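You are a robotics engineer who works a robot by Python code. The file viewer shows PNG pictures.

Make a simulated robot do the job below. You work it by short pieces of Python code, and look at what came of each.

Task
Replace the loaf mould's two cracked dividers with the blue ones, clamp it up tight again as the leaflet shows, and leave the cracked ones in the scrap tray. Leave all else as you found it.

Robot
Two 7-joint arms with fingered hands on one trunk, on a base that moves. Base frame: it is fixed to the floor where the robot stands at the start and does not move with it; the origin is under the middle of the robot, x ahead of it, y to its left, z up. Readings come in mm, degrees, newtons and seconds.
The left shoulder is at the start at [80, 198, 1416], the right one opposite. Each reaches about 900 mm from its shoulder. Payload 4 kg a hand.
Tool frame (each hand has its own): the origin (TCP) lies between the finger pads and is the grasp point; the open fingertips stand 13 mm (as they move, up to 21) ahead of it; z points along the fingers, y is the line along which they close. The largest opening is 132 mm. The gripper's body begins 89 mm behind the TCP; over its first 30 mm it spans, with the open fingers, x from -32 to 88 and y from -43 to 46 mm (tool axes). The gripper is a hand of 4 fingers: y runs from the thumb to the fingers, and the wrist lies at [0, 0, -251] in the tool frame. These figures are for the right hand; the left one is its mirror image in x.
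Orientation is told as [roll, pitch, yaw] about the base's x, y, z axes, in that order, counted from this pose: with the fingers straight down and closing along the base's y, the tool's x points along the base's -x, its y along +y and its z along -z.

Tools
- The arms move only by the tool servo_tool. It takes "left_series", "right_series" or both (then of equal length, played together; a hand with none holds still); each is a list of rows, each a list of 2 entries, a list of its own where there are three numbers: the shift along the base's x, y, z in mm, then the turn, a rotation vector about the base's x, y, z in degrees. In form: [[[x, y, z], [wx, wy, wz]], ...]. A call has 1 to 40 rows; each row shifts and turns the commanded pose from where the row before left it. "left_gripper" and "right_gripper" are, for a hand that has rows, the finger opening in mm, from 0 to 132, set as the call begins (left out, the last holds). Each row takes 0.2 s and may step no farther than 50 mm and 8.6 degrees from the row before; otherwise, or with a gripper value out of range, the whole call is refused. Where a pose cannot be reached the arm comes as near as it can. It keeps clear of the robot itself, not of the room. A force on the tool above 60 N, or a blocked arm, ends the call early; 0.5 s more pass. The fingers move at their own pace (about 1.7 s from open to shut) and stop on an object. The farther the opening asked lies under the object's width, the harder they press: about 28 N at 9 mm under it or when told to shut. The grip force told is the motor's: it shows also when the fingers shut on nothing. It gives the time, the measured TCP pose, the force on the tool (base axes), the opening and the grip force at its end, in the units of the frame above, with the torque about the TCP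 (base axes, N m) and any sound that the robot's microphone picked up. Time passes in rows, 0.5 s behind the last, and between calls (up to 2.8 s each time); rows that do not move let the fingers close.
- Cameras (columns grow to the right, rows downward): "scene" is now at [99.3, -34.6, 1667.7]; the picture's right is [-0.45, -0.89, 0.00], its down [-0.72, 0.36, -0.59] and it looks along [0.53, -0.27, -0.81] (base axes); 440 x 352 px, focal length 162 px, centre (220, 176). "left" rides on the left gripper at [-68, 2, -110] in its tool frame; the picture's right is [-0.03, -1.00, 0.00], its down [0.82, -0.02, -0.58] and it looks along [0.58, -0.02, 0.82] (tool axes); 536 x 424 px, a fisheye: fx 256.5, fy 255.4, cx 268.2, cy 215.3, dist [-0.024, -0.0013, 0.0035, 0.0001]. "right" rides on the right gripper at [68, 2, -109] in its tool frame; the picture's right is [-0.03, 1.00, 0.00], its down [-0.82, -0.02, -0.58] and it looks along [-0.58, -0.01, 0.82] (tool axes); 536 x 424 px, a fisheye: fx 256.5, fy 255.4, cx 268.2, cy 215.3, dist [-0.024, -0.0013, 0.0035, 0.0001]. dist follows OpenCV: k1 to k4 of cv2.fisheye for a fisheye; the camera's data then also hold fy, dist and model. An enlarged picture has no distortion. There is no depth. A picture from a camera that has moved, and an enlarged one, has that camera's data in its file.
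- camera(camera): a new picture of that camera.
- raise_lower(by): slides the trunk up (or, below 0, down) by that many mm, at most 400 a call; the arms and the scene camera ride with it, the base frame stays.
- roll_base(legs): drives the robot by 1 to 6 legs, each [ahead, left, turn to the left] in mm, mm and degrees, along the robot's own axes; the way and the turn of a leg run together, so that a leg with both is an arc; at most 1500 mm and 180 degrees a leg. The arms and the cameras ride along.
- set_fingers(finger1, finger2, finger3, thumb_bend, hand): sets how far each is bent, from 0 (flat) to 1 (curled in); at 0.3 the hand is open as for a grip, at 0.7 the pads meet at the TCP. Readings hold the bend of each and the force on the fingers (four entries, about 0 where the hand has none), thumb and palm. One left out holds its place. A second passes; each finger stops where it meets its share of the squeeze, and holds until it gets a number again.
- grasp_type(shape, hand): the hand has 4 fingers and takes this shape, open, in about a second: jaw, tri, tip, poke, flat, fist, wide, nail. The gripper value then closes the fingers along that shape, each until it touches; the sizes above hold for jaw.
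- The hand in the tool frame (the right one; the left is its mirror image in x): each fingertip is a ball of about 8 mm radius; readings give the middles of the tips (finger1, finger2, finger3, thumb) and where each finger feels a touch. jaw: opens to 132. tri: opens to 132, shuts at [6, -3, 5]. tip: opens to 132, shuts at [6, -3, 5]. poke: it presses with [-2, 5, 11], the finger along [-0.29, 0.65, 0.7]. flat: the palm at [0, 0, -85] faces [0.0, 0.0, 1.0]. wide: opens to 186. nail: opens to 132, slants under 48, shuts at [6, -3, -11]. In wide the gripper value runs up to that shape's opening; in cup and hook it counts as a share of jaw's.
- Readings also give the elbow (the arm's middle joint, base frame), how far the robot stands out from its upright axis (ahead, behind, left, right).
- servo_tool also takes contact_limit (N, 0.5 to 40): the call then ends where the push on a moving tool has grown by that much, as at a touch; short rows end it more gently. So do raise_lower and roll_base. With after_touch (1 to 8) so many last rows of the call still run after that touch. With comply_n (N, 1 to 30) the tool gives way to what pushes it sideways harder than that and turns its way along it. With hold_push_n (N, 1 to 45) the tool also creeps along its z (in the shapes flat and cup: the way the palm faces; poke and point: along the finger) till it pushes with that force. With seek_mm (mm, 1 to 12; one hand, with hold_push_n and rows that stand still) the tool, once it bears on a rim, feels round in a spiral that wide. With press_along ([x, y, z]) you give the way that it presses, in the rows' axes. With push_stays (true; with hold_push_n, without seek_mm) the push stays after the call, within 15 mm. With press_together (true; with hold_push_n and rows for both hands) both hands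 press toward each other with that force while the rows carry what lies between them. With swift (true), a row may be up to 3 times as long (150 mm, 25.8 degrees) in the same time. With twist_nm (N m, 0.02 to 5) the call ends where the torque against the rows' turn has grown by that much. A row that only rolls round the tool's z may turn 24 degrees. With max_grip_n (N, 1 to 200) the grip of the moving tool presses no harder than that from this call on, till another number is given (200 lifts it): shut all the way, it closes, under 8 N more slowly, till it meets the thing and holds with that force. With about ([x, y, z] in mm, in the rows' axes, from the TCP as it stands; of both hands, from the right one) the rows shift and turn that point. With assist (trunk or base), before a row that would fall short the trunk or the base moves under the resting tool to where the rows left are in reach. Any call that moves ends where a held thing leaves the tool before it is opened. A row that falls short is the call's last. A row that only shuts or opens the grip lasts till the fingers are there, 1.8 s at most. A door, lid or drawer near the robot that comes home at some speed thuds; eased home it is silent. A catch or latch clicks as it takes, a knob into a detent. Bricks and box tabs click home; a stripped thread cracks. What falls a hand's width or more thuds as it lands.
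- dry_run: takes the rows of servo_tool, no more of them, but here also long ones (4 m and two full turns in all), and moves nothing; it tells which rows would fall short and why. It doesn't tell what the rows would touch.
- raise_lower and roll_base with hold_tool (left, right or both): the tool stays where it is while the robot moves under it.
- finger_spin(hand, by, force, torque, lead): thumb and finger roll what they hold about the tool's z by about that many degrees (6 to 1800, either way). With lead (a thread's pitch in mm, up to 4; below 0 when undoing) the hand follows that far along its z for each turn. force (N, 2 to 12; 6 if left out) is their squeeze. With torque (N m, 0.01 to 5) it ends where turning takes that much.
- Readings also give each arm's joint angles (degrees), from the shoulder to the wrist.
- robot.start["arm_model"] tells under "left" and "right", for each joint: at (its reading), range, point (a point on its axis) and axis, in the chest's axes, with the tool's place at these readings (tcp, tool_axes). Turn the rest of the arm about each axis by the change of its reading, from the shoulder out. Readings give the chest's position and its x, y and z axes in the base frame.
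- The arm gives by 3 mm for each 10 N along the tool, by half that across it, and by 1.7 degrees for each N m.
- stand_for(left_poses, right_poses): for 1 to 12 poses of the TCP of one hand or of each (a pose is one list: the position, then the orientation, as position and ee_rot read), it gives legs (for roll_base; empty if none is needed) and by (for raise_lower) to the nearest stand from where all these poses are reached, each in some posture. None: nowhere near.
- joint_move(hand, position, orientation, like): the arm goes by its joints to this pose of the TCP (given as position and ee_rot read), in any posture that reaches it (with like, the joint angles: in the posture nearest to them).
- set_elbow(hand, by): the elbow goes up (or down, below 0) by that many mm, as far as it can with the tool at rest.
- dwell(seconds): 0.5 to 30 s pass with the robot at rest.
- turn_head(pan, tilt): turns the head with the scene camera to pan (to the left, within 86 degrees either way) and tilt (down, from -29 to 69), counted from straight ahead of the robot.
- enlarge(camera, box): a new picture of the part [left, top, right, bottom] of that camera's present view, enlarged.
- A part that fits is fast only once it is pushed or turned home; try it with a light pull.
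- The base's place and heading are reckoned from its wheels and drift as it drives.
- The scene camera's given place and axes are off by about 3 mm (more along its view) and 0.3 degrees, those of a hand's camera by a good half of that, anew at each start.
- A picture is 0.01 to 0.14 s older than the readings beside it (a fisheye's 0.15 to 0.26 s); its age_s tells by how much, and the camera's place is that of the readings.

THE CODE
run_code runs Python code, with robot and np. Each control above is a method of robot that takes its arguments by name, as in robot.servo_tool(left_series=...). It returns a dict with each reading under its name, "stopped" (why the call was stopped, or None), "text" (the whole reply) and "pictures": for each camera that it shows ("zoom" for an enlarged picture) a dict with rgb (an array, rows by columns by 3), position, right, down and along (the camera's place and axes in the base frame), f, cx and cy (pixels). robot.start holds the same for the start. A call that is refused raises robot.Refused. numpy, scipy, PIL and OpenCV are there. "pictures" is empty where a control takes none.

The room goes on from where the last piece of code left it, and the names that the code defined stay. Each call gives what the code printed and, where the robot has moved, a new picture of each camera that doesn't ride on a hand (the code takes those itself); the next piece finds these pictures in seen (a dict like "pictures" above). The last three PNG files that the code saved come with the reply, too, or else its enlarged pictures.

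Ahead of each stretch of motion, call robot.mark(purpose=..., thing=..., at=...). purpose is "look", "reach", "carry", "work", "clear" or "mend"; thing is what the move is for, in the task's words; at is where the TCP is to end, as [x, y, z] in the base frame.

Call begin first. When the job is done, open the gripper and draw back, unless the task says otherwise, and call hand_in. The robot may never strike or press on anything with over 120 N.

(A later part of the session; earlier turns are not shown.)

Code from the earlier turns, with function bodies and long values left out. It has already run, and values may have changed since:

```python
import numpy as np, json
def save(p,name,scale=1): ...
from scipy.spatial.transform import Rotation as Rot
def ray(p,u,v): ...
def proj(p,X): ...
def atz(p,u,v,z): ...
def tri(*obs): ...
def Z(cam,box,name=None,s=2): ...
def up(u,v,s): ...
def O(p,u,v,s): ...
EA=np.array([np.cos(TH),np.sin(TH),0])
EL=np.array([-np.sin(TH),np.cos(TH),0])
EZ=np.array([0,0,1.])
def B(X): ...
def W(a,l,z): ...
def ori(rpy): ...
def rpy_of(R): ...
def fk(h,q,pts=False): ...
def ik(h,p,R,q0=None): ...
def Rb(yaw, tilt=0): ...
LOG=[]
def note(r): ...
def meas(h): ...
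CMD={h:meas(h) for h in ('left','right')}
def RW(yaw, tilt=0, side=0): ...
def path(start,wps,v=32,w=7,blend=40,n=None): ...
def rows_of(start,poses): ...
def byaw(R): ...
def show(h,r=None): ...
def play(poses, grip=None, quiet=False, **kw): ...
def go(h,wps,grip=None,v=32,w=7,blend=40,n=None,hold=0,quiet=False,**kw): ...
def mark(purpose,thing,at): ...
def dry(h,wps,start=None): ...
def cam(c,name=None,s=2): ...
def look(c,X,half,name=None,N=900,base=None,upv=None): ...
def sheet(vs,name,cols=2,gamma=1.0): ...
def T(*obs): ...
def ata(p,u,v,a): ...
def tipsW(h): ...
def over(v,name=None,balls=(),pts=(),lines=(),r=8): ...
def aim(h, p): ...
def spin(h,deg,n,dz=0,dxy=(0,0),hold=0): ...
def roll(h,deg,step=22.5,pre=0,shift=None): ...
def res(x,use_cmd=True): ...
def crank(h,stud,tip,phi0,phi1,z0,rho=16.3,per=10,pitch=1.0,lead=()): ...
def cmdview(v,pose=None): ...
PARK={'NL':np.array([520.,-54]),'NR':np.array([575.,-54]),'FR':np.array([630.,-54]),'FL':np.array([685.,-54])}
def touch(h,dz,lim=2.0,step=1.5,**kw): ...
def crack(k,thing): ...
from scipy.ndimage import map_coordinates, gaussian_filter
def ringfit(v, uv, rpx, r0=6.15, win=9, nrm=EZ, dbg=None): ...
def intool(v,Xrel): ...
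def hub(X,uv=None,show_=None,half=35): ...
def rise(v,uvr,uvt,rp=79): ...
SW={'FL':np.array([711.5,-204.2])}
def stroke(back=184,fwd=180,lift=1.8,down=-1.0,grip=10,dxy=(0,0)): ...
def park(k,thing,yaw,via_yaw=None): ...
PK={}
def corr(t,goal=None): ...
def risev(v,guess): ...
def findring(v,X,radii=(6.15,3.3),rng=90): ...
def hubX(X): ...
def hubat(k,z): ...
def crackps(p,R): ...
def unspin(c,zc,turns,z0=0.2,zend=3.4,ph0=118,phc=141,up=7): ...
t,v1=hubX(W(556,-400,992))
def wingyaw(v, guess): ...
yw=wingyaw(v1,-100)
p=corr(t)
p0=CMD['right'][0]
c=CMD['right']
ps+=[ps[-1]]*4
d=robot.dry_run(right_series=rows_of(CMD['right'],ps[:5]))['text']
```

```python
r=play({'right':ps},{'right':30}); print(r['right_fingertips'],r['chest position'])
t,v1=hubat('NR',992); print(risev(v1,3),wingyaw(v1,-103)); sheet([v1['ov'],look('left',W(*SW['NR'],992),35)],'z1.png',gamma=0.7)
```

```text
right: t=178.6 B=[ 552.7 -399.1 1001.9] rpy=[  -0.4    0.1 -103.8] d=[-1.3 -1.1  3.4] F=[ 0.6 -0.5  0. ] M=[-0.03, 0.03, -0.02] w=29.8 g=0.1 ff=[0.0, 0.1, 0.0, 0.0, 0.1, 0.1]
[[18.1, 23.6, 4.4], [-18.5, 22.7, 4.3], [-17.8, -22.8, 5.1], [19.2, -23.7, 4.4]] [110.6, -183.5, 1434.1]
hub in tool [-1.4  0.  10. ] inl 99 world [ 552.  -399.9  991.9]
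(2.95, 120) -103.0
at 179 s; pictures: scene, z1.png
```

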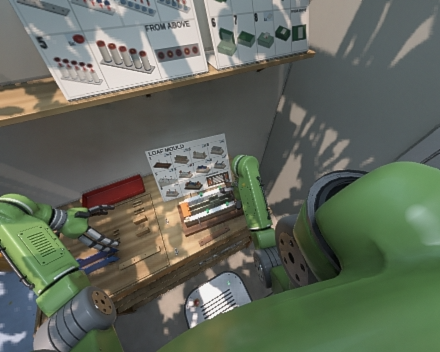

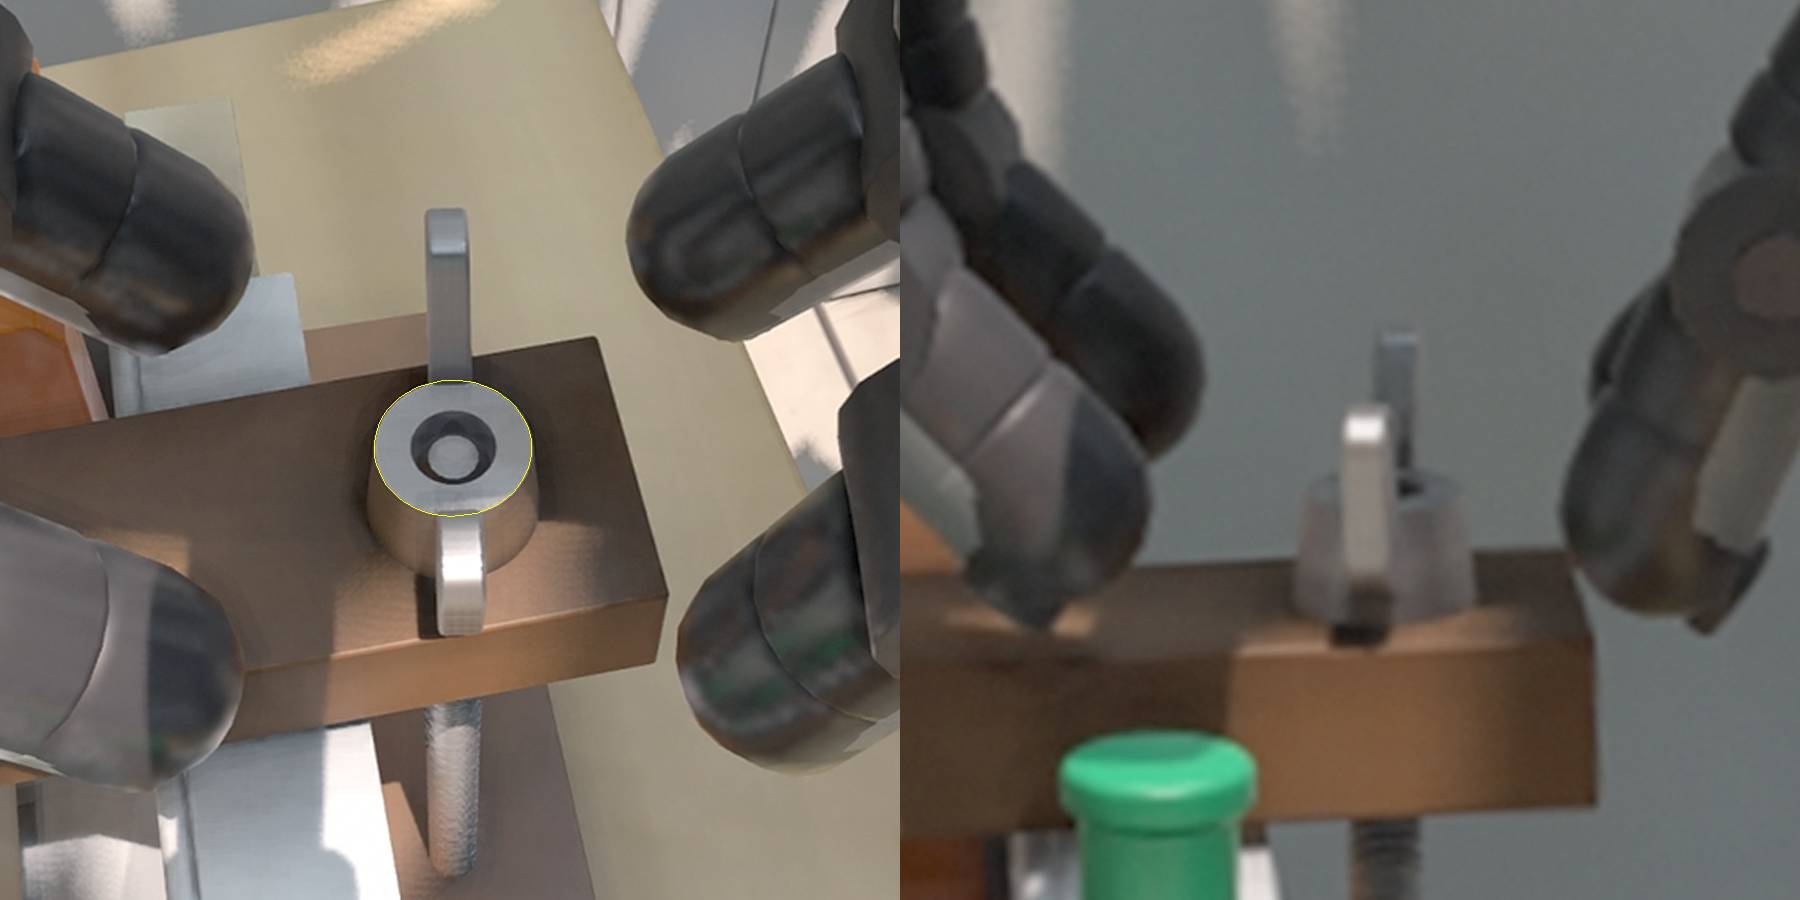

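```python
GOAL=np.array([0.3,0.1,10.8])
def yaw_of(R): return byaw(R)[2]
def turn_stroke(t,deg,lift,grip=10,dyaw=0,step=22.5,**kw):
    p=corr(t); R=Rot.from_euler('z',dyaw,degrees=True).as_matrix()@CMD['right'][1]; c=CMD['right']
    ps=[(p,R)]*3; CMD['right']=ps[-1]; ps+=roll('right',deg/2,step); CMD['right']=ps[-1]; ps+=roll('right',deg/2,step,shift=(0,0,lift)); ps+=[ps[-1]]*3; CMD['right']=c
    r=play({'right':ps},{'right':0},max_grip_n=grip,**kw); f=B(r.get('right_mean force',r['right_ft_force'])); print('   mean',f); return r,f
def back_stroke(deg,k,z,dz=0):
    ps=roll('right',deg,22.6,shift=(0,0,dz)); ps+=[ps[-1]]*2
    r=play({'right':ps},{'right':30},quiet=True)
    t,v=hubat(k,z); y0=yaw_of(CMD['right'][1]); dy=wingyaw(v,y0)-y0; return t,v,dy
def undo(k,t,rs,dy=0):
    V=[]
    while True:
        r,f=turn_stroke(t,180,1.8 if rs+0.5>3.8 else 0.5,dyaw=dy,twist_nm=0.35); rs+=0.5
        if r['stopped'] or np.hypot(f[0],f[1])>8: print('check'); break
        if rs>3.9 and abs(f[2])<1.0: print('free?'); break
        if rs>4.9: break
        t,v,dy=back_stroke(-180,k,989+rs); rr=risev(v,rs); print('   rise',rr,'dyaw',dy); V.append(v['ov'])
        if v['n']<65 or np.abs(t-GOAL).max()>4.5 or abs(dy)>15: print('odd'); break
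        if abs(rr[0]-rs)<0.3: rs=rr[0]
    return V
mark('work','near right wing nut',CMD['right'][0]+EZ*2)
V=undo('NR',t,2.95)
v1=look('right',W(*SW['NR'],995),35); sheet([v1,look('left',W(*SW['NR'],992),35)]+V[-2:],'z1.png',gamma=0.7)
```

```text
right: t=180.5 B=[ 551.8 -401.4 1005.1] rpy=[ -0.4   0.2 -42.4] d=[0. 0. 0.] F=[0.7 0.3 0.4] M=[-0.0, 0.01, 0.01] w=0.0 g=10.2 ff=[9.4, 7.9, 7.7, 0.0, 9.4, 0.1] STOP:stopped in row 8 (right hand): the arm was blocked (arm near the robot's body); the commanded pose is now the measured one
   mean [0.7 0.3 0.4]
check
at 180 s; pictures: scene, z1.png
```

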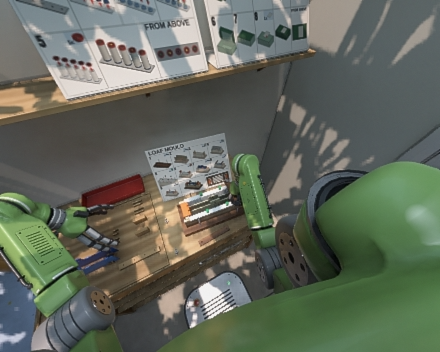

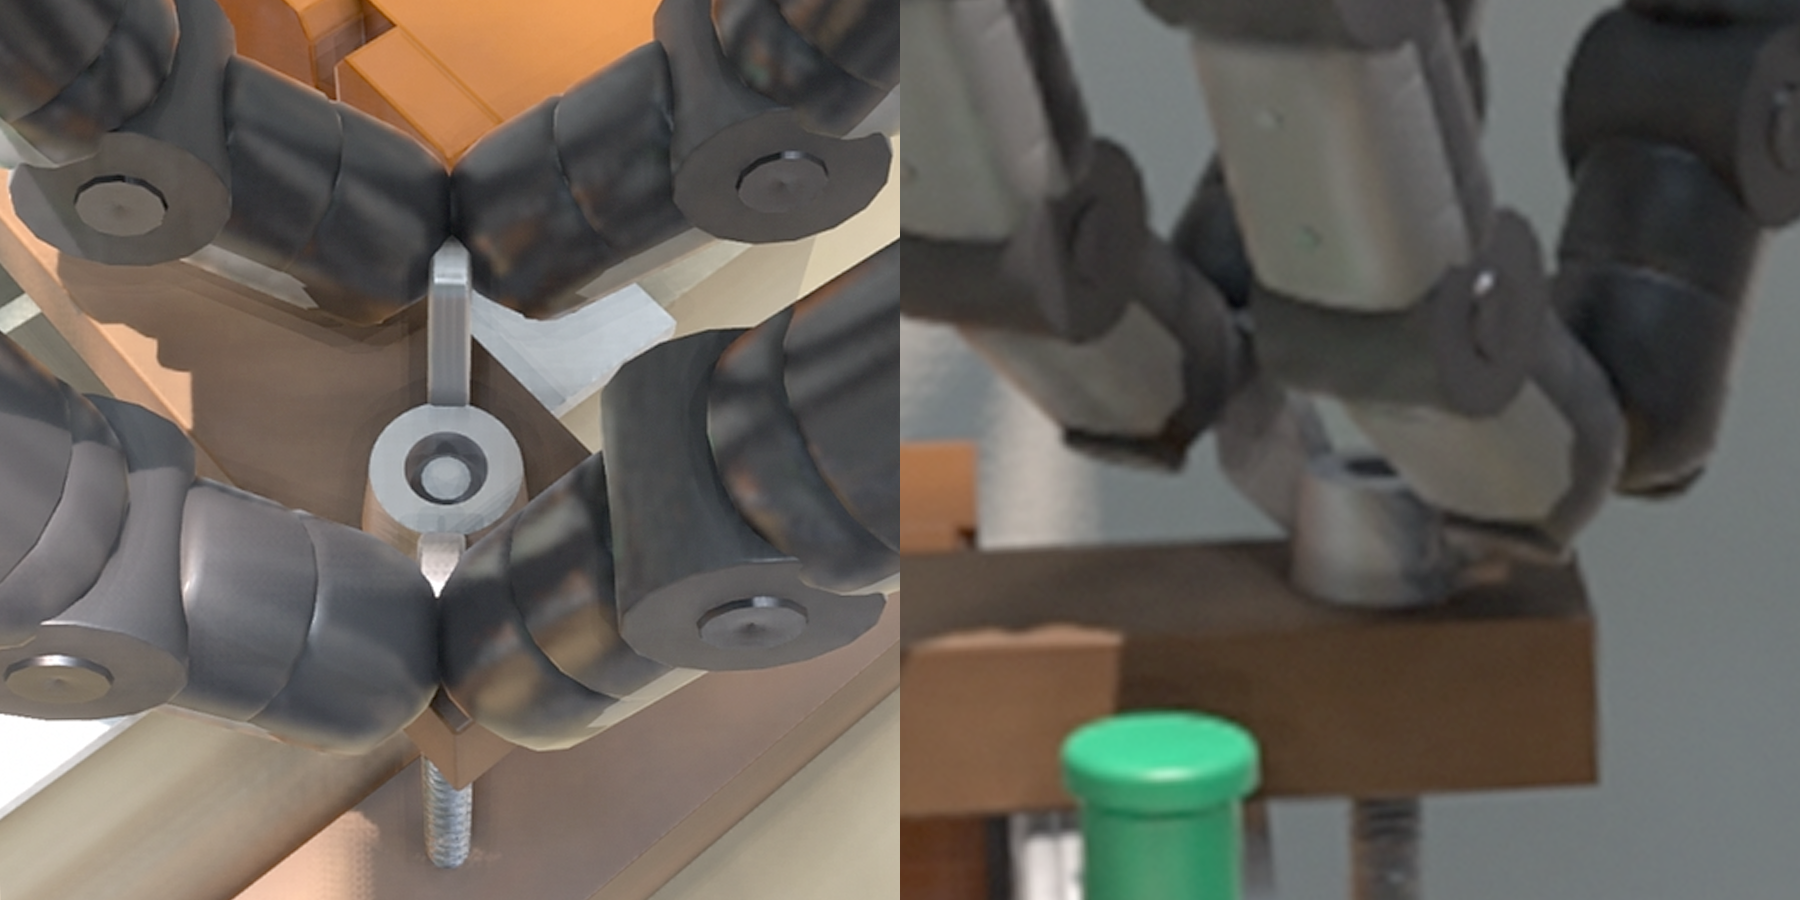

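```python
print(r['text']); 
for l in LOG[-8:]: print(l['clock'],l['right_joint angles'],B(l['right_elbow']))
print(robot.dry_run(right_series=rows_of(CMD['right'],roll('right',120,22)))['text'])
```

```text
clock: 178.6
left_position: [632.7, -154.0, 1093.5]
left_ee_rot: [0.0, 25.0, 66.3]
left_ft_force: [-0.7, 0.7, 1.0]
left_mean force: [0.23, 0.14, -0.01]
left_moment: [0.0, -0.01, 0.01]
left_width: 131.7
left_grasp_force: 0.0
left_shape: jaw
left_bend: [0.3, 0.3, 0.3, 0.3]
left_finger forces: [0.0, 0.1, 0.0, 0.1, 0.0, 0.1]
left_fingertips: [[-17.9, 74.4, 5.1], [18.0, 74.5, 4.7], [17.6, -74.1, 5.1], [-18.0, -74.2, 5.1]]
left_joint angles: [20.8, -18.5, 86.8, 43.0, 133.0, 163.2, -83.1]
left_elbow: [376.4, -40.5, 1244.1]
right_position: [347.7, -586.4, 1001.9]
right_ee_rot: [-0.4, 0.1, -127.3]
right_ft_force: [0.3, -0.7, 0.0]
right_mean force: [0.19, 0.06, -0.13]
right_moment: [-0.02, 0.04, -0.02]
right_width: 29.8
right_grasp_force: 0.1
right_shape: wide
right_bend: [0.61, 0.61, 0.61, 0.61]
right_finger forces: [0.0, 0.1, 0.0, 0.0, 0.1, 0.1]
right_fingertips: [[18.1, 23.6, 4.4], [-18.5, 22.7, 4.3], [-17.8, -22.8, 5.1], [19.2, -23.7, 4.4]]
right_joint angles: [13.9, -36.1, 65.9, 82.9, 119.6, 148.5, 119.1]
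right_elbow: [115.5, -408.7, 1165.9]
right joints allow a turn about the tool's z of: [60.0, -10.0]
trunk travel left (down, up): [-834.0, 6.0]
robot x, y, heading: [105.2, -183.8, -23.9]
stands out: [552.0, 275.0, 402.0, 324.0]
chest position: [110.6, -183.5, 1434.1]
chest axes: [[0.9149, -0.4037, -0.0015], [0.4037, 0.9149, -0.0001], [0.0015, -0.0005, 1.0]]
head pan, tilt: [-26.7, 53.6]
156.5 [13.7, -36.9, 73.8, 72.1, 126.0, 139.8, 22.5] [ 280.5 -328.3 1185. ]
158.6 [14.2, -36.7, 74.9, 72.0, 124.0, 142.5, 20.1] [ 280.8 -329.8 1186.6]
160.6 [15.8, -36.6, 76.7, 70.6, 123.1, 143.7, 17.5] [ 290.3 -334.1 1187.6]
167.4 [21.7, -31.8, 72.4, 68.8, 125.2, 141.4, 13.6] [ 296.8 -336.5 1178.9]
173.5 [13.7, -35.1, 72.6, 75.1, 119.9, 147.6, 16.4] [ 283.4 -330.3 1176.9]
174.8 [13.8, -35.0, 72.8, 74.8, 119.8, 147.8, 16.2] [ 283.1 -331.5 1174.7]
178.6 [13.9, -36.1, 65.9, 82.9, 119.6, 148.5, 119.1] [ 268.9 -328.7 1165.9]
180.5 [14.1, -41.3, 75.3, 76.3, 123.4, 143.2, 61.6] [ 261.7 -324.8 1187.5]
every row is in reach
right fingertips at the last pose, as now bent (base frame): [[330.0, -597.0, 1000.0], [353.0, -569.0, 1001.0], [364.0, -577.0, 1000.0], [341.0, -606.0, 1000.0]]
at 180 s; pictures: scene
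```

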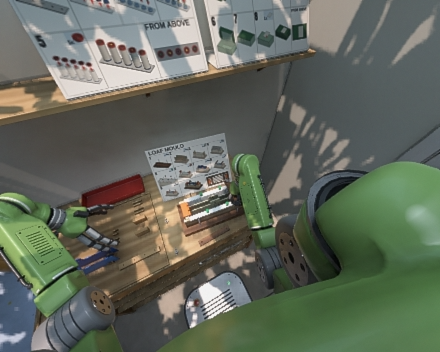

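```python
mark('mend','near right wing nut',CMD['right'][0])
r=play({'right':[CMD['right']]},{'right':32},quiet=True)
r=note(robot.roll_base(legs=[[-35,0,0]],hold_tool='right')); print(r['stopped'],r['robot x, y, heading'],r['right_joint angles'],r['text'].count('allow'),r.get("right joints allow a turn about the tool's z of"))
for h in CMD: CMD[h]=meas(h); show(h)
r=note(robot.dwell(seconds=0.5))
t,v1=hubat('NR',992); y0=yaw_of(CMD['right'][1]); dy=wingyaw(v1,y0)-y0; print(risev(v1,3.1),y0,dy); sheet([v1['ov'],look('left',W(*SW['NR'],992),35)],'z1.png',gamma=0.7)
```

```text
None [75.1, -171.1, -24.2] [12.5, -32.3, 73.4, 69.2, 123.0, 143.7, 62.7] 0 None
left: t=183.3 B=[ 604.3  109.8 1097.1] rpy=[-0.1 25.  89.6] d=[0. 0. 0.] F=[ 0.2  0.1 -0.4] M=[0.01, 0.01, 0.02] w=131.7 g=0.1 ff=[0.0, 0.1, 0.0, 0.1, 0.0, 0.0]
right: t=183.3 B=[ 550.9 -400.1 1007.3] rpy=[ -0.4   0.2 -42.4] d=[0. 0. 0.] F=[-0.8  0.6 -0.9] M=[0.02, 0.03, -0.01] w=31.6 g=0.1 ff=[0.1, 0.1, 0.1, 0.0, 0.0, 0.0]
hub in tool [ 1.6 -1.1 13.4] inl 102 world [ 549.8 -398.9  992.8]
(3.1, 120) -42.40000000000002 -4.0
at 184 s; pictures: scene, z1.png
```

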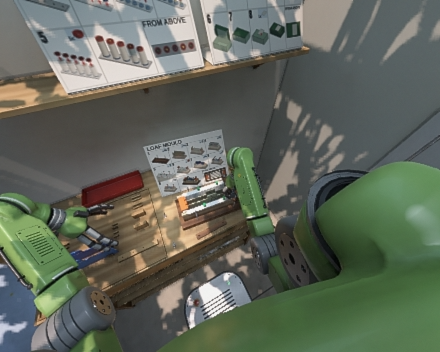

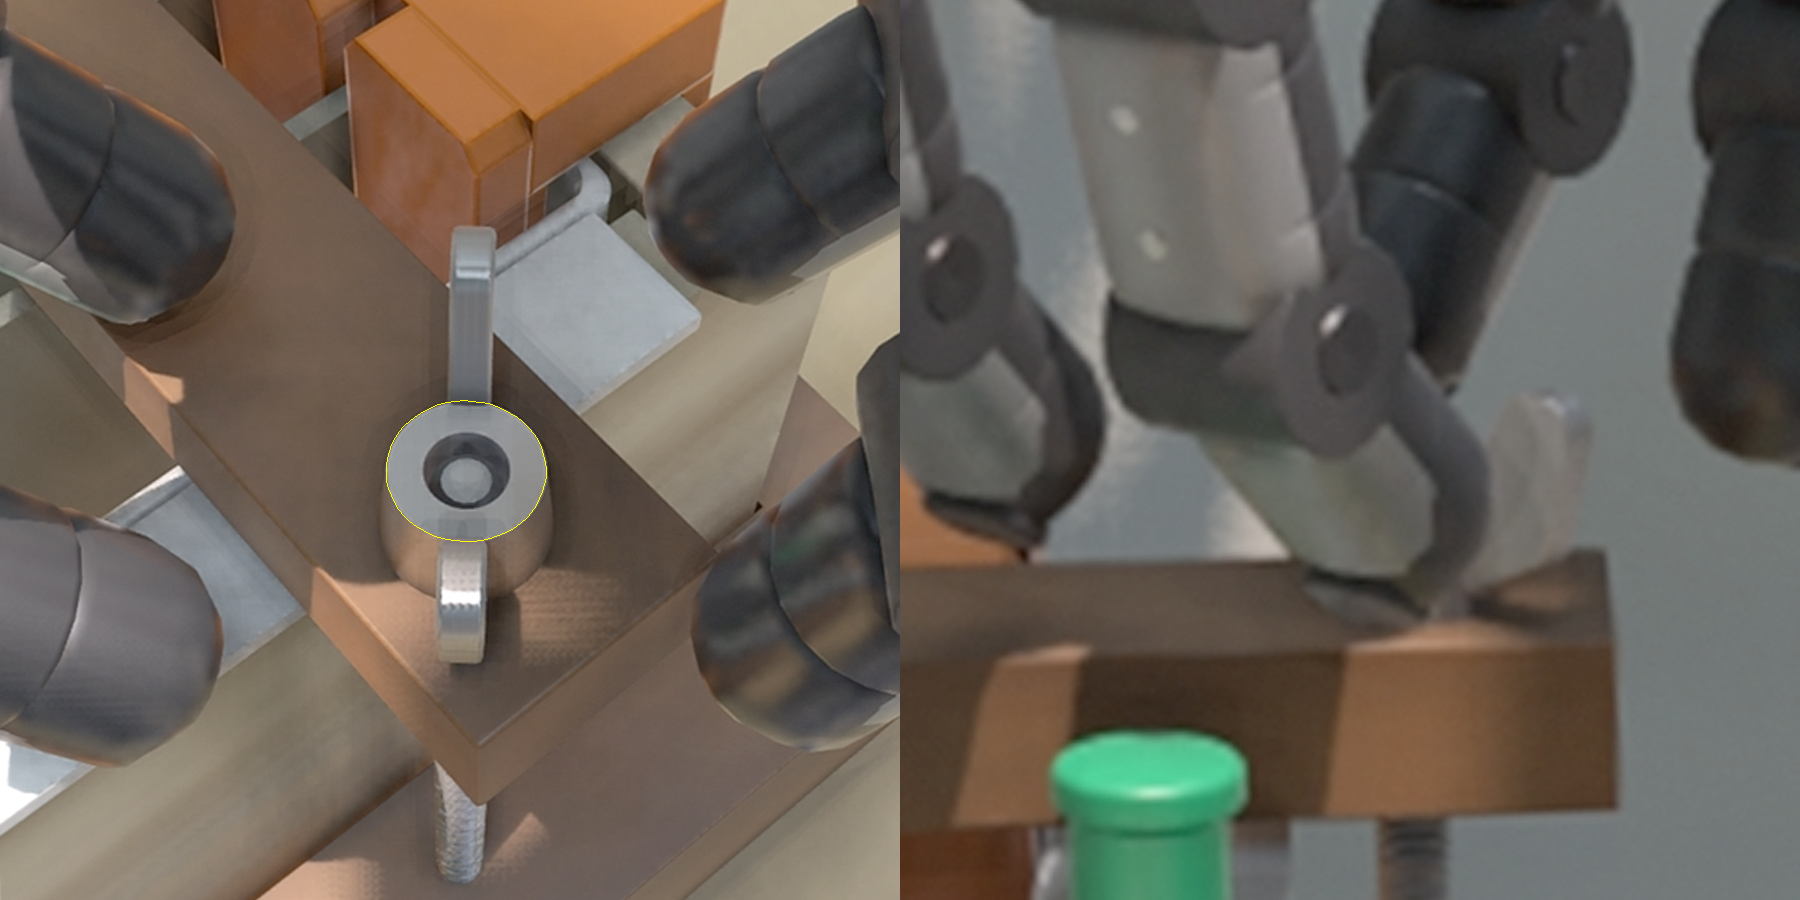

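```python
def turn_stroke(t,deg,lift,grip=10,dyaw=0,step=22.5,**kw):
    p=corr(t); R=RW(yaw_of(CMD['right'][1])+dyaw); c=CMD['right']
    ps=[(p,R)]*3; CMD['right']=ps[-1]; ps+=roll('right',deg/2,step); CMD['right']=ps[-1]; ps+=roll('right',deg/2,step,shift=(0,0,lift)); ps+=[ps[-1]]*3; CMD['right']=c
    r=play({'right':ps},{'right':0},max_grip_n=grip,**kw); f=B(r.get('right_mean force',r['right_ft_force'])); print('   mean',f,r['right_joint angles']); return r,f
def undo(k,t,rs,dy=0,degs=()):
    V=[]; degs=list(degs)
    while True:
        deg=degs.pop(0) if degs else 180
        rs+=deg/360; r,f=turn_stroke(t,deg,1.8 if rs>3.9 else 0.5,dyaw=dy,twist_nm=0.35)
        if r['stopped'] or np.hypot(f[0],f[1])>7: print('check'); break
        if rs>3.9 and abs(f[2])<1.0: print('free?'); break
        if rs>4.9: break
        t,v,dy=back_stroke(-180,k,989+rs); rr=risev(v,rs); print('   rise',rr,'dyaw',dy); V.append(v['ov'])
        if v['n']<65 or np.abs(t-GOAL).max()>4.5 or abs(dy)>15: print('odd'); break
        if abs(rr[0]-rs)<0.3: rs=rr[0]
    return V
SW['NR']=np.array([550.5,-399.3])
mark('work','near right wing nut',CMD['right'][0])
V=undo('NR',t,3.1,dy=-3,degs=[180,200])
v1=look('right',W(*SW['NR'],995),35); sheet([v1,look('left',W(*SW['NR'],992),35)]+V[-2:],'z1.png',gamma=0.7)
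```

```text
right: t=186.7 B=[ 552.4 -401.1 1003. ] rpy=[  0.1   0.1 106.1] d=[0. 0. 0.] F=[ 3.8 -1.7 -0.8] M=[0.02, -0.0, 0.03] w=0.0 g=9.7 ff=[8.1, 7.7, 10.3, 0.0, 7.7, 0.0] STOP:stopped in row 13 (right hand): the arm was blocked (arm near the robot's body); the commanded pose is now the measured one
   mean [ 3.8 -1.7 -0.8] [12.8, -40.6, 88.9, 57.1, 130.6, 133.3, -78.6]
check
at 187 s; pictures: scene, z1.png
```

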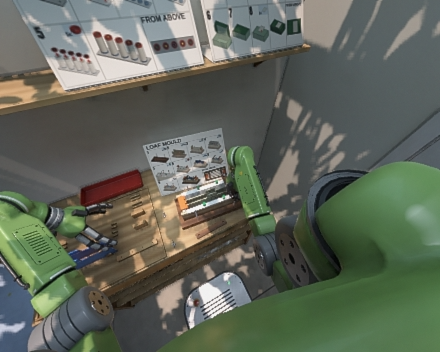

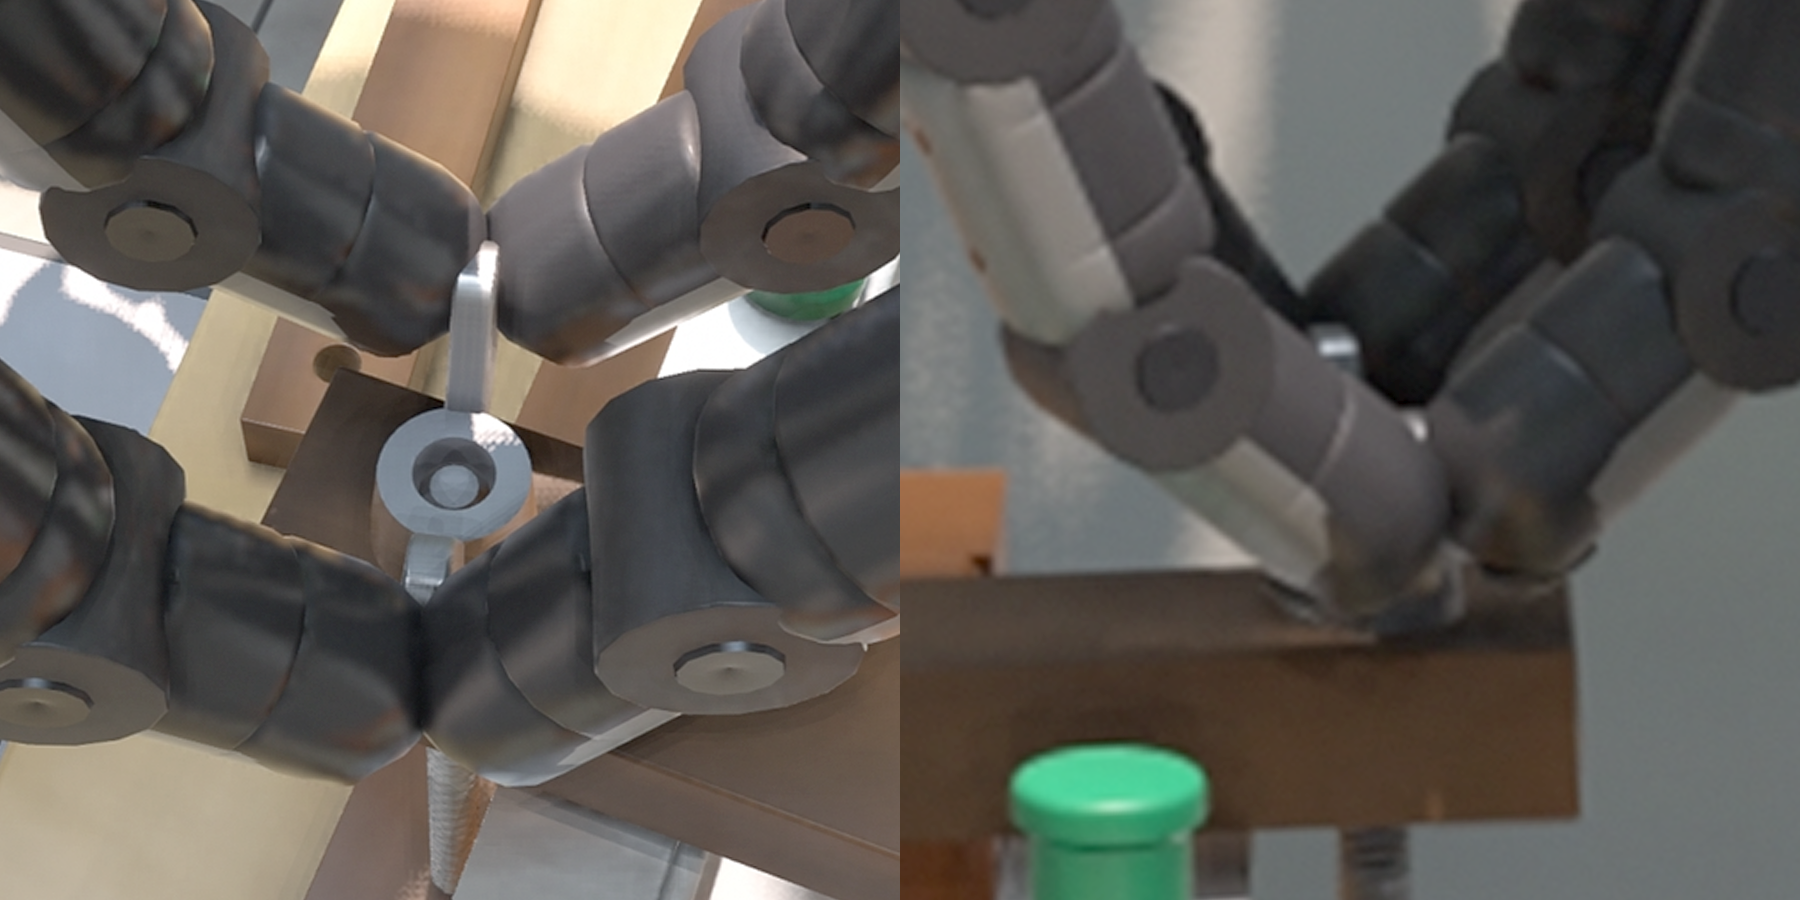

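```python
CMD['right']=(CMD['right'][0],CMD['right'][1])
p,R=CMD['right']; ps=[(p,RW(yaw_of(R)))]; c=CMD['right']; CMD['right']=ps[0]; ps+=roll('right',-186,23.3); ps+=[ps[-1]]*2; CMD['right']=c
r=play({'right':ps},{'right':30}); print(r['right_joint angles'])
t,v=hubat('NR',992.5); y0=yaw_of(CMD['right'][1]); dy=wingyaw(v,y0)-y0; rr=risev(v,3.5); print(rr,y0,dy)
assert v['n']>65 and np.abs(t-GOAL).max()<4.5 and abs(dy)<15
V=undo('NR',t,rr[0],dy=dy,degs=[82-(y0+dy)])
v1=look('right',W(*SW['NR'],995),35); sheet([v1,look('left',W(*SW['NR'],992),35)]+V[-2:],'z1.png',gamma=0.7)
```

```text
right: t=189.1 B=[ 551.6 -401.2 1004.3] rpy=[ -0.1   0.4 -80.4] d=[-0.8 -0.1  1.3] F=[ 0.2 -1.1  0.6] M=[0.03, -0.01, 0.01] w=29.4 g=0.1 ff=[0.0, 0.0, 0.0, 0.0, 0.0, 0.0]
[13.1, -28.7, 66.8, 76.5, 116.5, 152.4, 93.2]
hub in tool [ 0.2  1.  11.2] inl 101 world [ 551.7 -399.1  992.5]
(3.44, 113) -79.90000000000003 -19.5
Traceback (most recent call last):
  File "code86", line 6, in <module>
    assert v['n']>65 and np.abs(t-GOAL).max()<4.5 and abs(dy)<15
           ^^^^^^^^^^^^^^^^^^^^^^^^^^^^^^^^^^^^^^^^^^^^^^^^^^^^^
AssertionError
at 189 s; pictures: scene, 469_zoom.png
```

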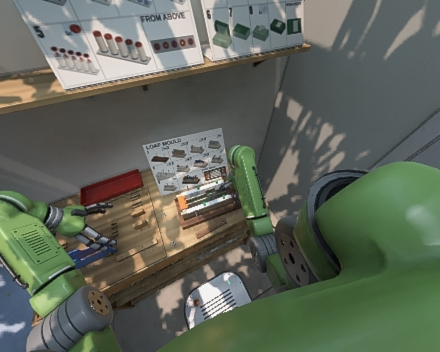

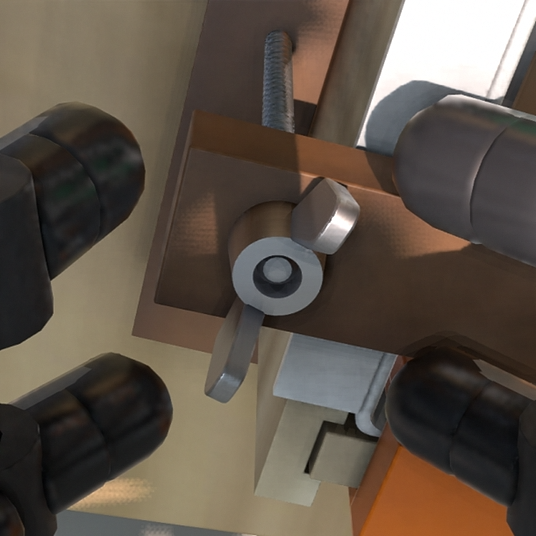

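```python
def turn_stroke(t,deg,lift,grip=10,dyaw=0,step=22.5,**kw):
    p=corr(t); y0=yaw_of(CMD['right'][1]); R=RW(y0+dyaw); c=CMD['right']
    if abs(dyaw)>8:
        n=int(np.ceil(abs(dyaw)/8)); play({'right':[(p,RW(y0+dyaw*i/n)) for i in range(1,n+1)]},quiet=True); c=CMD['right']
    ps=[(p,R)]*3; CMD['right']=ps[-1]; ps+=roll('right',deg/2,step); CMD['right']=ps[-1]; ps+=roll('right',deg/2,step,shift=(0,0,lift)); ps+=[ps[-1]]*3; CMD['right']=c
    r=play({'right':ps},{'right':0},max_grip_n=grip,**kw); f=B(r.get('right_mean force',r['right_ft_force'])); print('   mean',f,r['right_joint angles']); return r,f
V=undo('NR',t,rr[0],dy=dy,degs=[180,180])
v1=look('right',W(*SW['NR'],995),35); sheet([v1,look('left',W(*SW['NR'],992),35)]+V[-2:],'z1.png',gamma=0.7)
```

```text
right: t=194.0 B=[ 551.7 -400.4 1003.3] rpy=[ 0.4  0.1 81. ] d=[-1.6  0.6 -1.1] F=[-3.1  2.6 -0.9] M=[0.02, -0.04, -0.03] w=0.4 g=9.5 ff=[9.3, 8.0, 9.3, 0.0, 5.6, 0.0]
   mean [-1.9  2.5 -1.9] [12.6, -38.6, 85.3, 59.3, 129.5, 134.9, -54.1]
hub in tool [ 1.  -0.2 11.8] inl 101 world [ 551.8 -399.2  993.5]
   rise (4.06, 101) dyaw -7.0
right: t=200.9 B=[ 552.5 -401.5 1006.1] rpy=[ 0.1  0.2 73.6] d=[-0.6 -1.2  0.8] F=[-0.6 -1.8  0. ] M=[-0.01, 0.01, 0.0] w=0.0 g=9.9 ff=[10.9, 7.7, 8.8, 0.0, 9.2, 0.1]
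   mean [-0.5 -1.4 -0.1] [12.5, -38.7, 85.3, 60.0, 128.9, 135.6, -47.3]
free?
at 201 s; pictures: scene, z1.png
```

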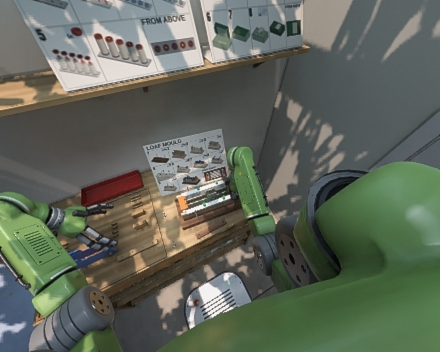

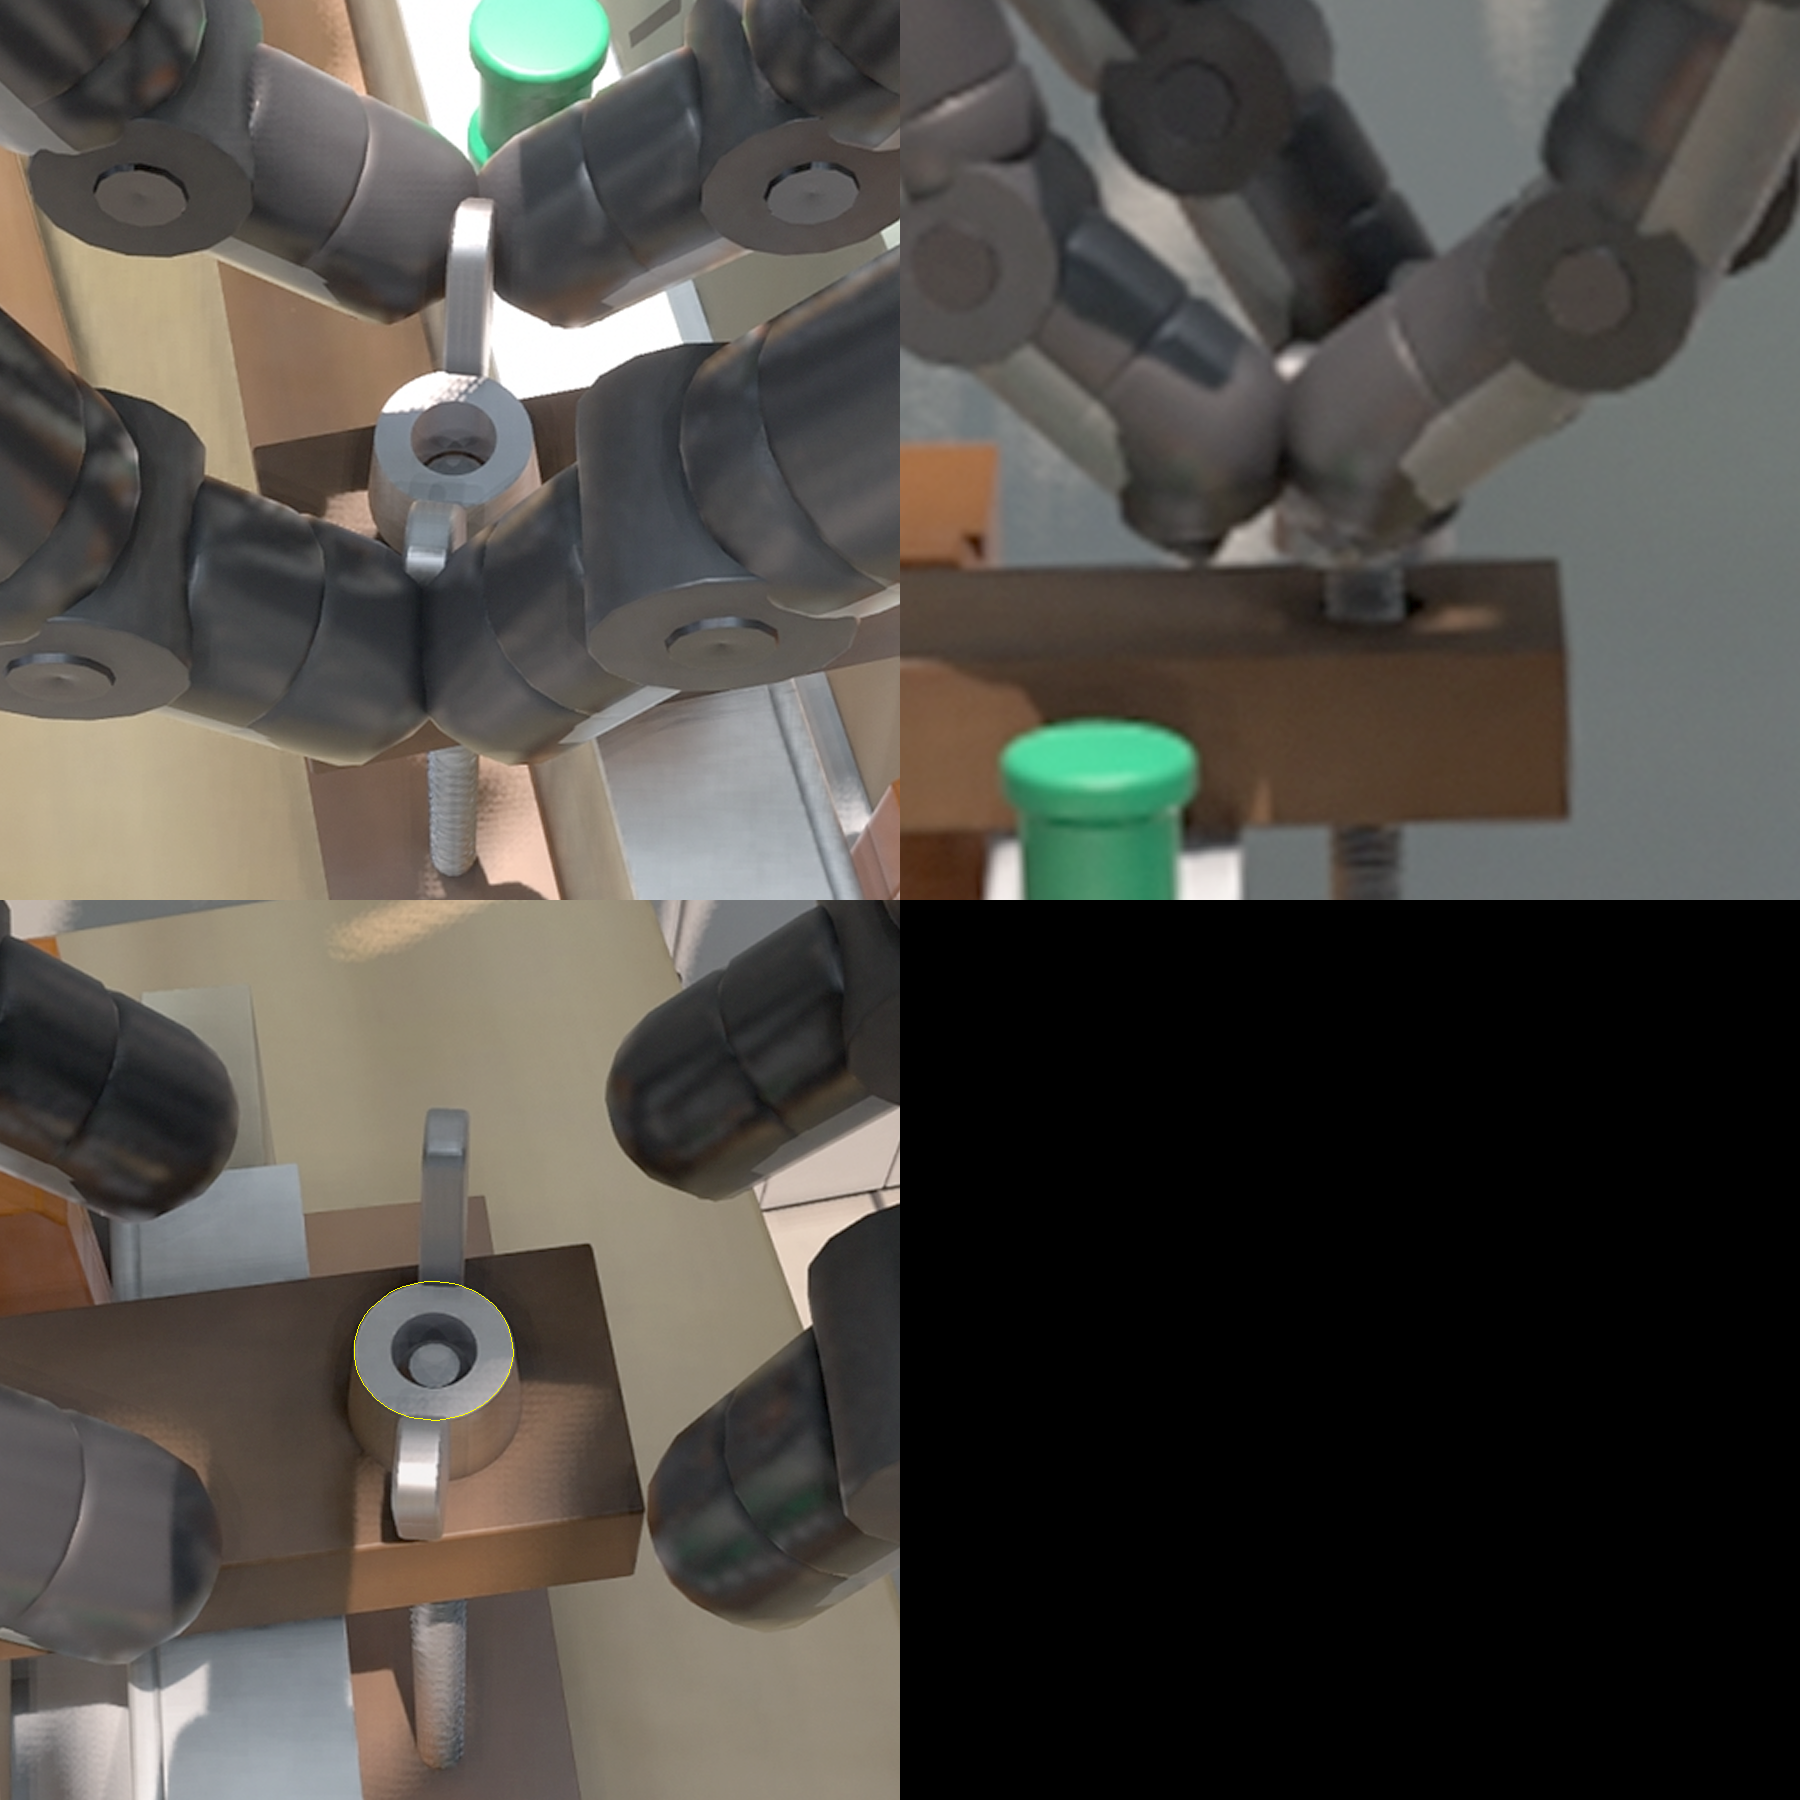

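```python
def park(k,thing,yaw,zt=1024):
    p,R=CMD['right']; b=B(p); P=PARK[k]
    mark('carry',thing,W(*P,869))
    p1=p+EZ*8
    mid=(W(P[0]+0.15*(b[0]-P[0]),P[1]-18,zt),RW(yaw))
    ps=path((p,R),[(p1,R)],n=2)+path((p1,R),[(W(b[0]+3,b[1]+3,zt+4),R),mid,(W(*P,960),RW(yaw)),(W(*P,876),RW(yaw))],v=36,w=8,blend=30)
    d=robot.dry_run(right_series=rows_of(CMD['right'],ps))['text']
    assert d.startswith('every'),d
    r=play({'right':ps},quiet=True); assert not r['stopped'],r['stopped']
    r=touch('right',-14,lim=2.0,step=2); assert r['stopped']
    mark('clear',thing,W(*P,869))
    r=play({'right':[(CMD['right'][0]-EZ*0.6,CMD['right'][1])]*2},{'right':30})
    t,v=hubX(W(*P,859)); PK[k]=B(v['position']+v['hubrel']); return v
v1=park('NR','near right wing nut',0); sheet([v1['ov']],'z1.png',cols=1,gamma=0.7)
vf=look('left',W(687,-412,990),35); print(B(vf['position'])); save(vf,'z2.png')
```

```text
right: t=207.0 B=[574.6 -52.4 868.1] rpy=[-0.1  0.1 -0.3] d=[0. 0. 0.] F=[-0.8  0.4  0.7] M=[0.01, -0.03, -0.02] w=0.0 g=10.3 ff=[0.0, 8.6, 8.6, 0.1, 0.0, 0.0] STOP:stopped in row 7 (right hand): the force on the tool changed by as much as was asked; the commanded pose now lies on the row's line, as far along as the tool got
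right: t=208.6 B=[575.  -53.  866.8] rpy=[-0.1  0.1 -0.2] d=[0.  1.  0.1] F=[ 0.4 -0.5  0.3] M=[-0.01, -0.03, 0.06] w=28.6 g=0.0 ff=[0.1, 0.1, 0.2, 0.0, 0.0, 0.1]
hub in tool [-4.1  3.   7.8] inl 94 world [578.9 -50.4 858.8]
[ 604.9  220.1 1163.4]
at 209 s; pictures: scene, z1.png, z2.png
```

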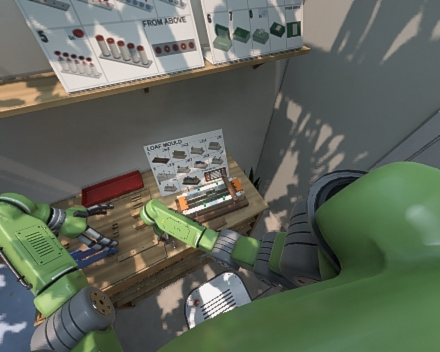

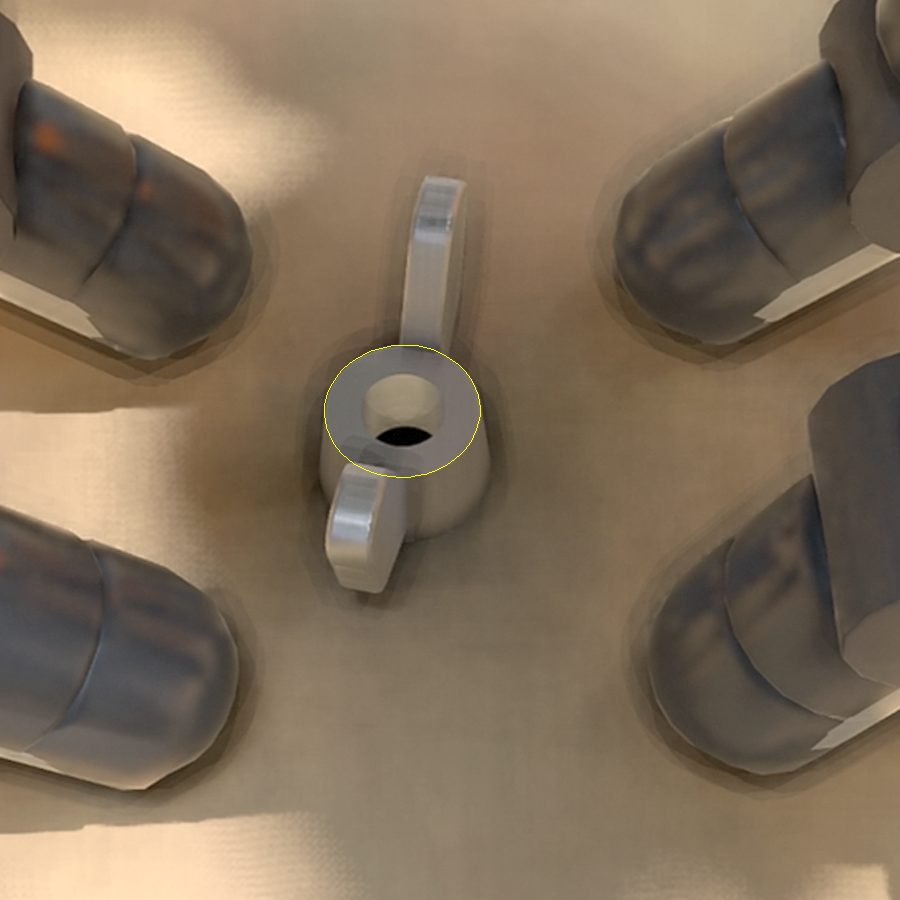

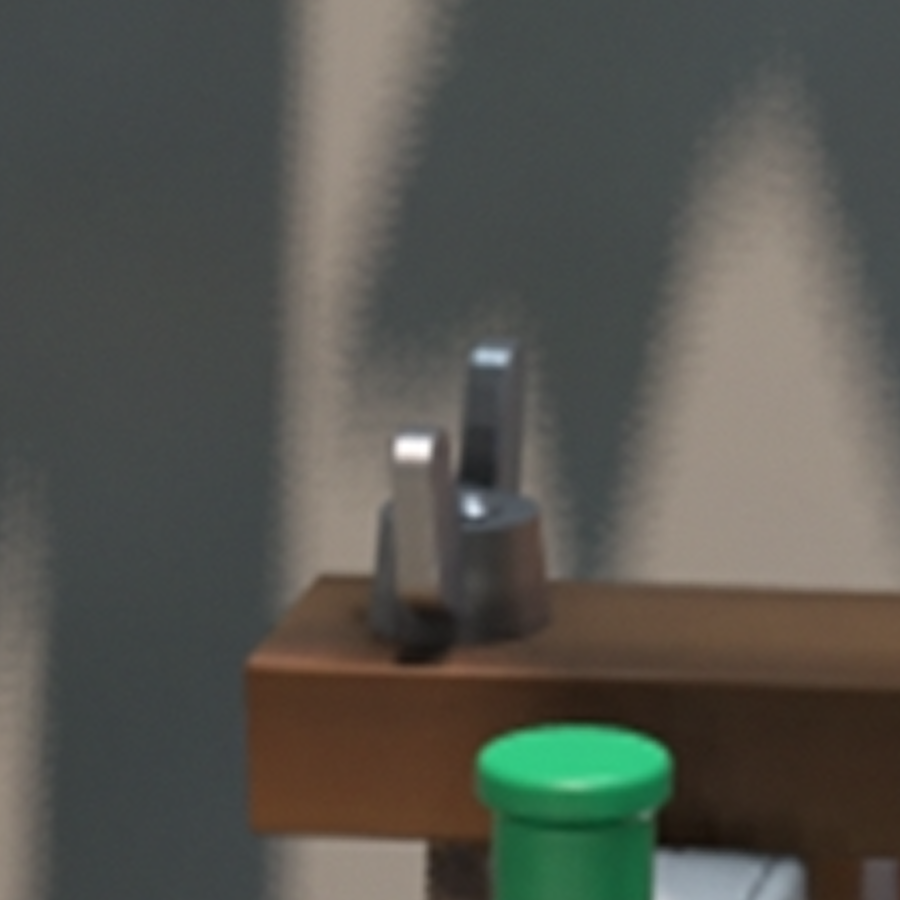

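```python
SW['FR']=np.array([686.8,-413.0])
mark('reach','far right wing nut',W(*SW['FR'],999))
p=CMD['right'][0]
ps=path(CMD['right'],[(p+EZ*40,None),(p+W(5,-4,150),RW(-5)),(W(660,-360,1035),RW(-80)),(W(*SW['FR'],1026),RW(-96)),(W(*SW['FR'],1010),RW(-96))],v=38,w=8,blend=30); ps+=[ps[-1]]*3
d=robot.dry_run(right_series=rows_of(CMD['right'],ps))['text']; assert d.startswith('every'),d
r=play({'right':ps}); print(r['right_joint angles'])
t,v=hubat('FR',989); y0=yaw_of(CMD['right'][1]); dy=wingyaw(v,y0)-y0; print(risev(v,0),y0,dy); sheet([v['ov']],'z1.png',cols=1,gamma=0.7)
```

```text
right: t=212.9 B=[ 685.7 -411.9 1009.6] rpy=[  0.    0.1 -96.2] d=[-1.1  1.1 -0.4] F=[-0.5 -0.   0.7] M=[-0.03, -0.01, 0.0] w=28.9 g=0.0 ff=[0.0, 0.0, 0.0, 0.0, 0.0, 0.0]
[10.7, 8.2, 43.0, 59.2, 124.1, 142.8, 119.2]
hub in tool [ 1.1  2.5 20.5] inl 102 world [ 688.1 -411.4  989. ]
(-0.02, 119) -95.99999999999999 1.0
at 213 s; pictures: scene, z1.png
```

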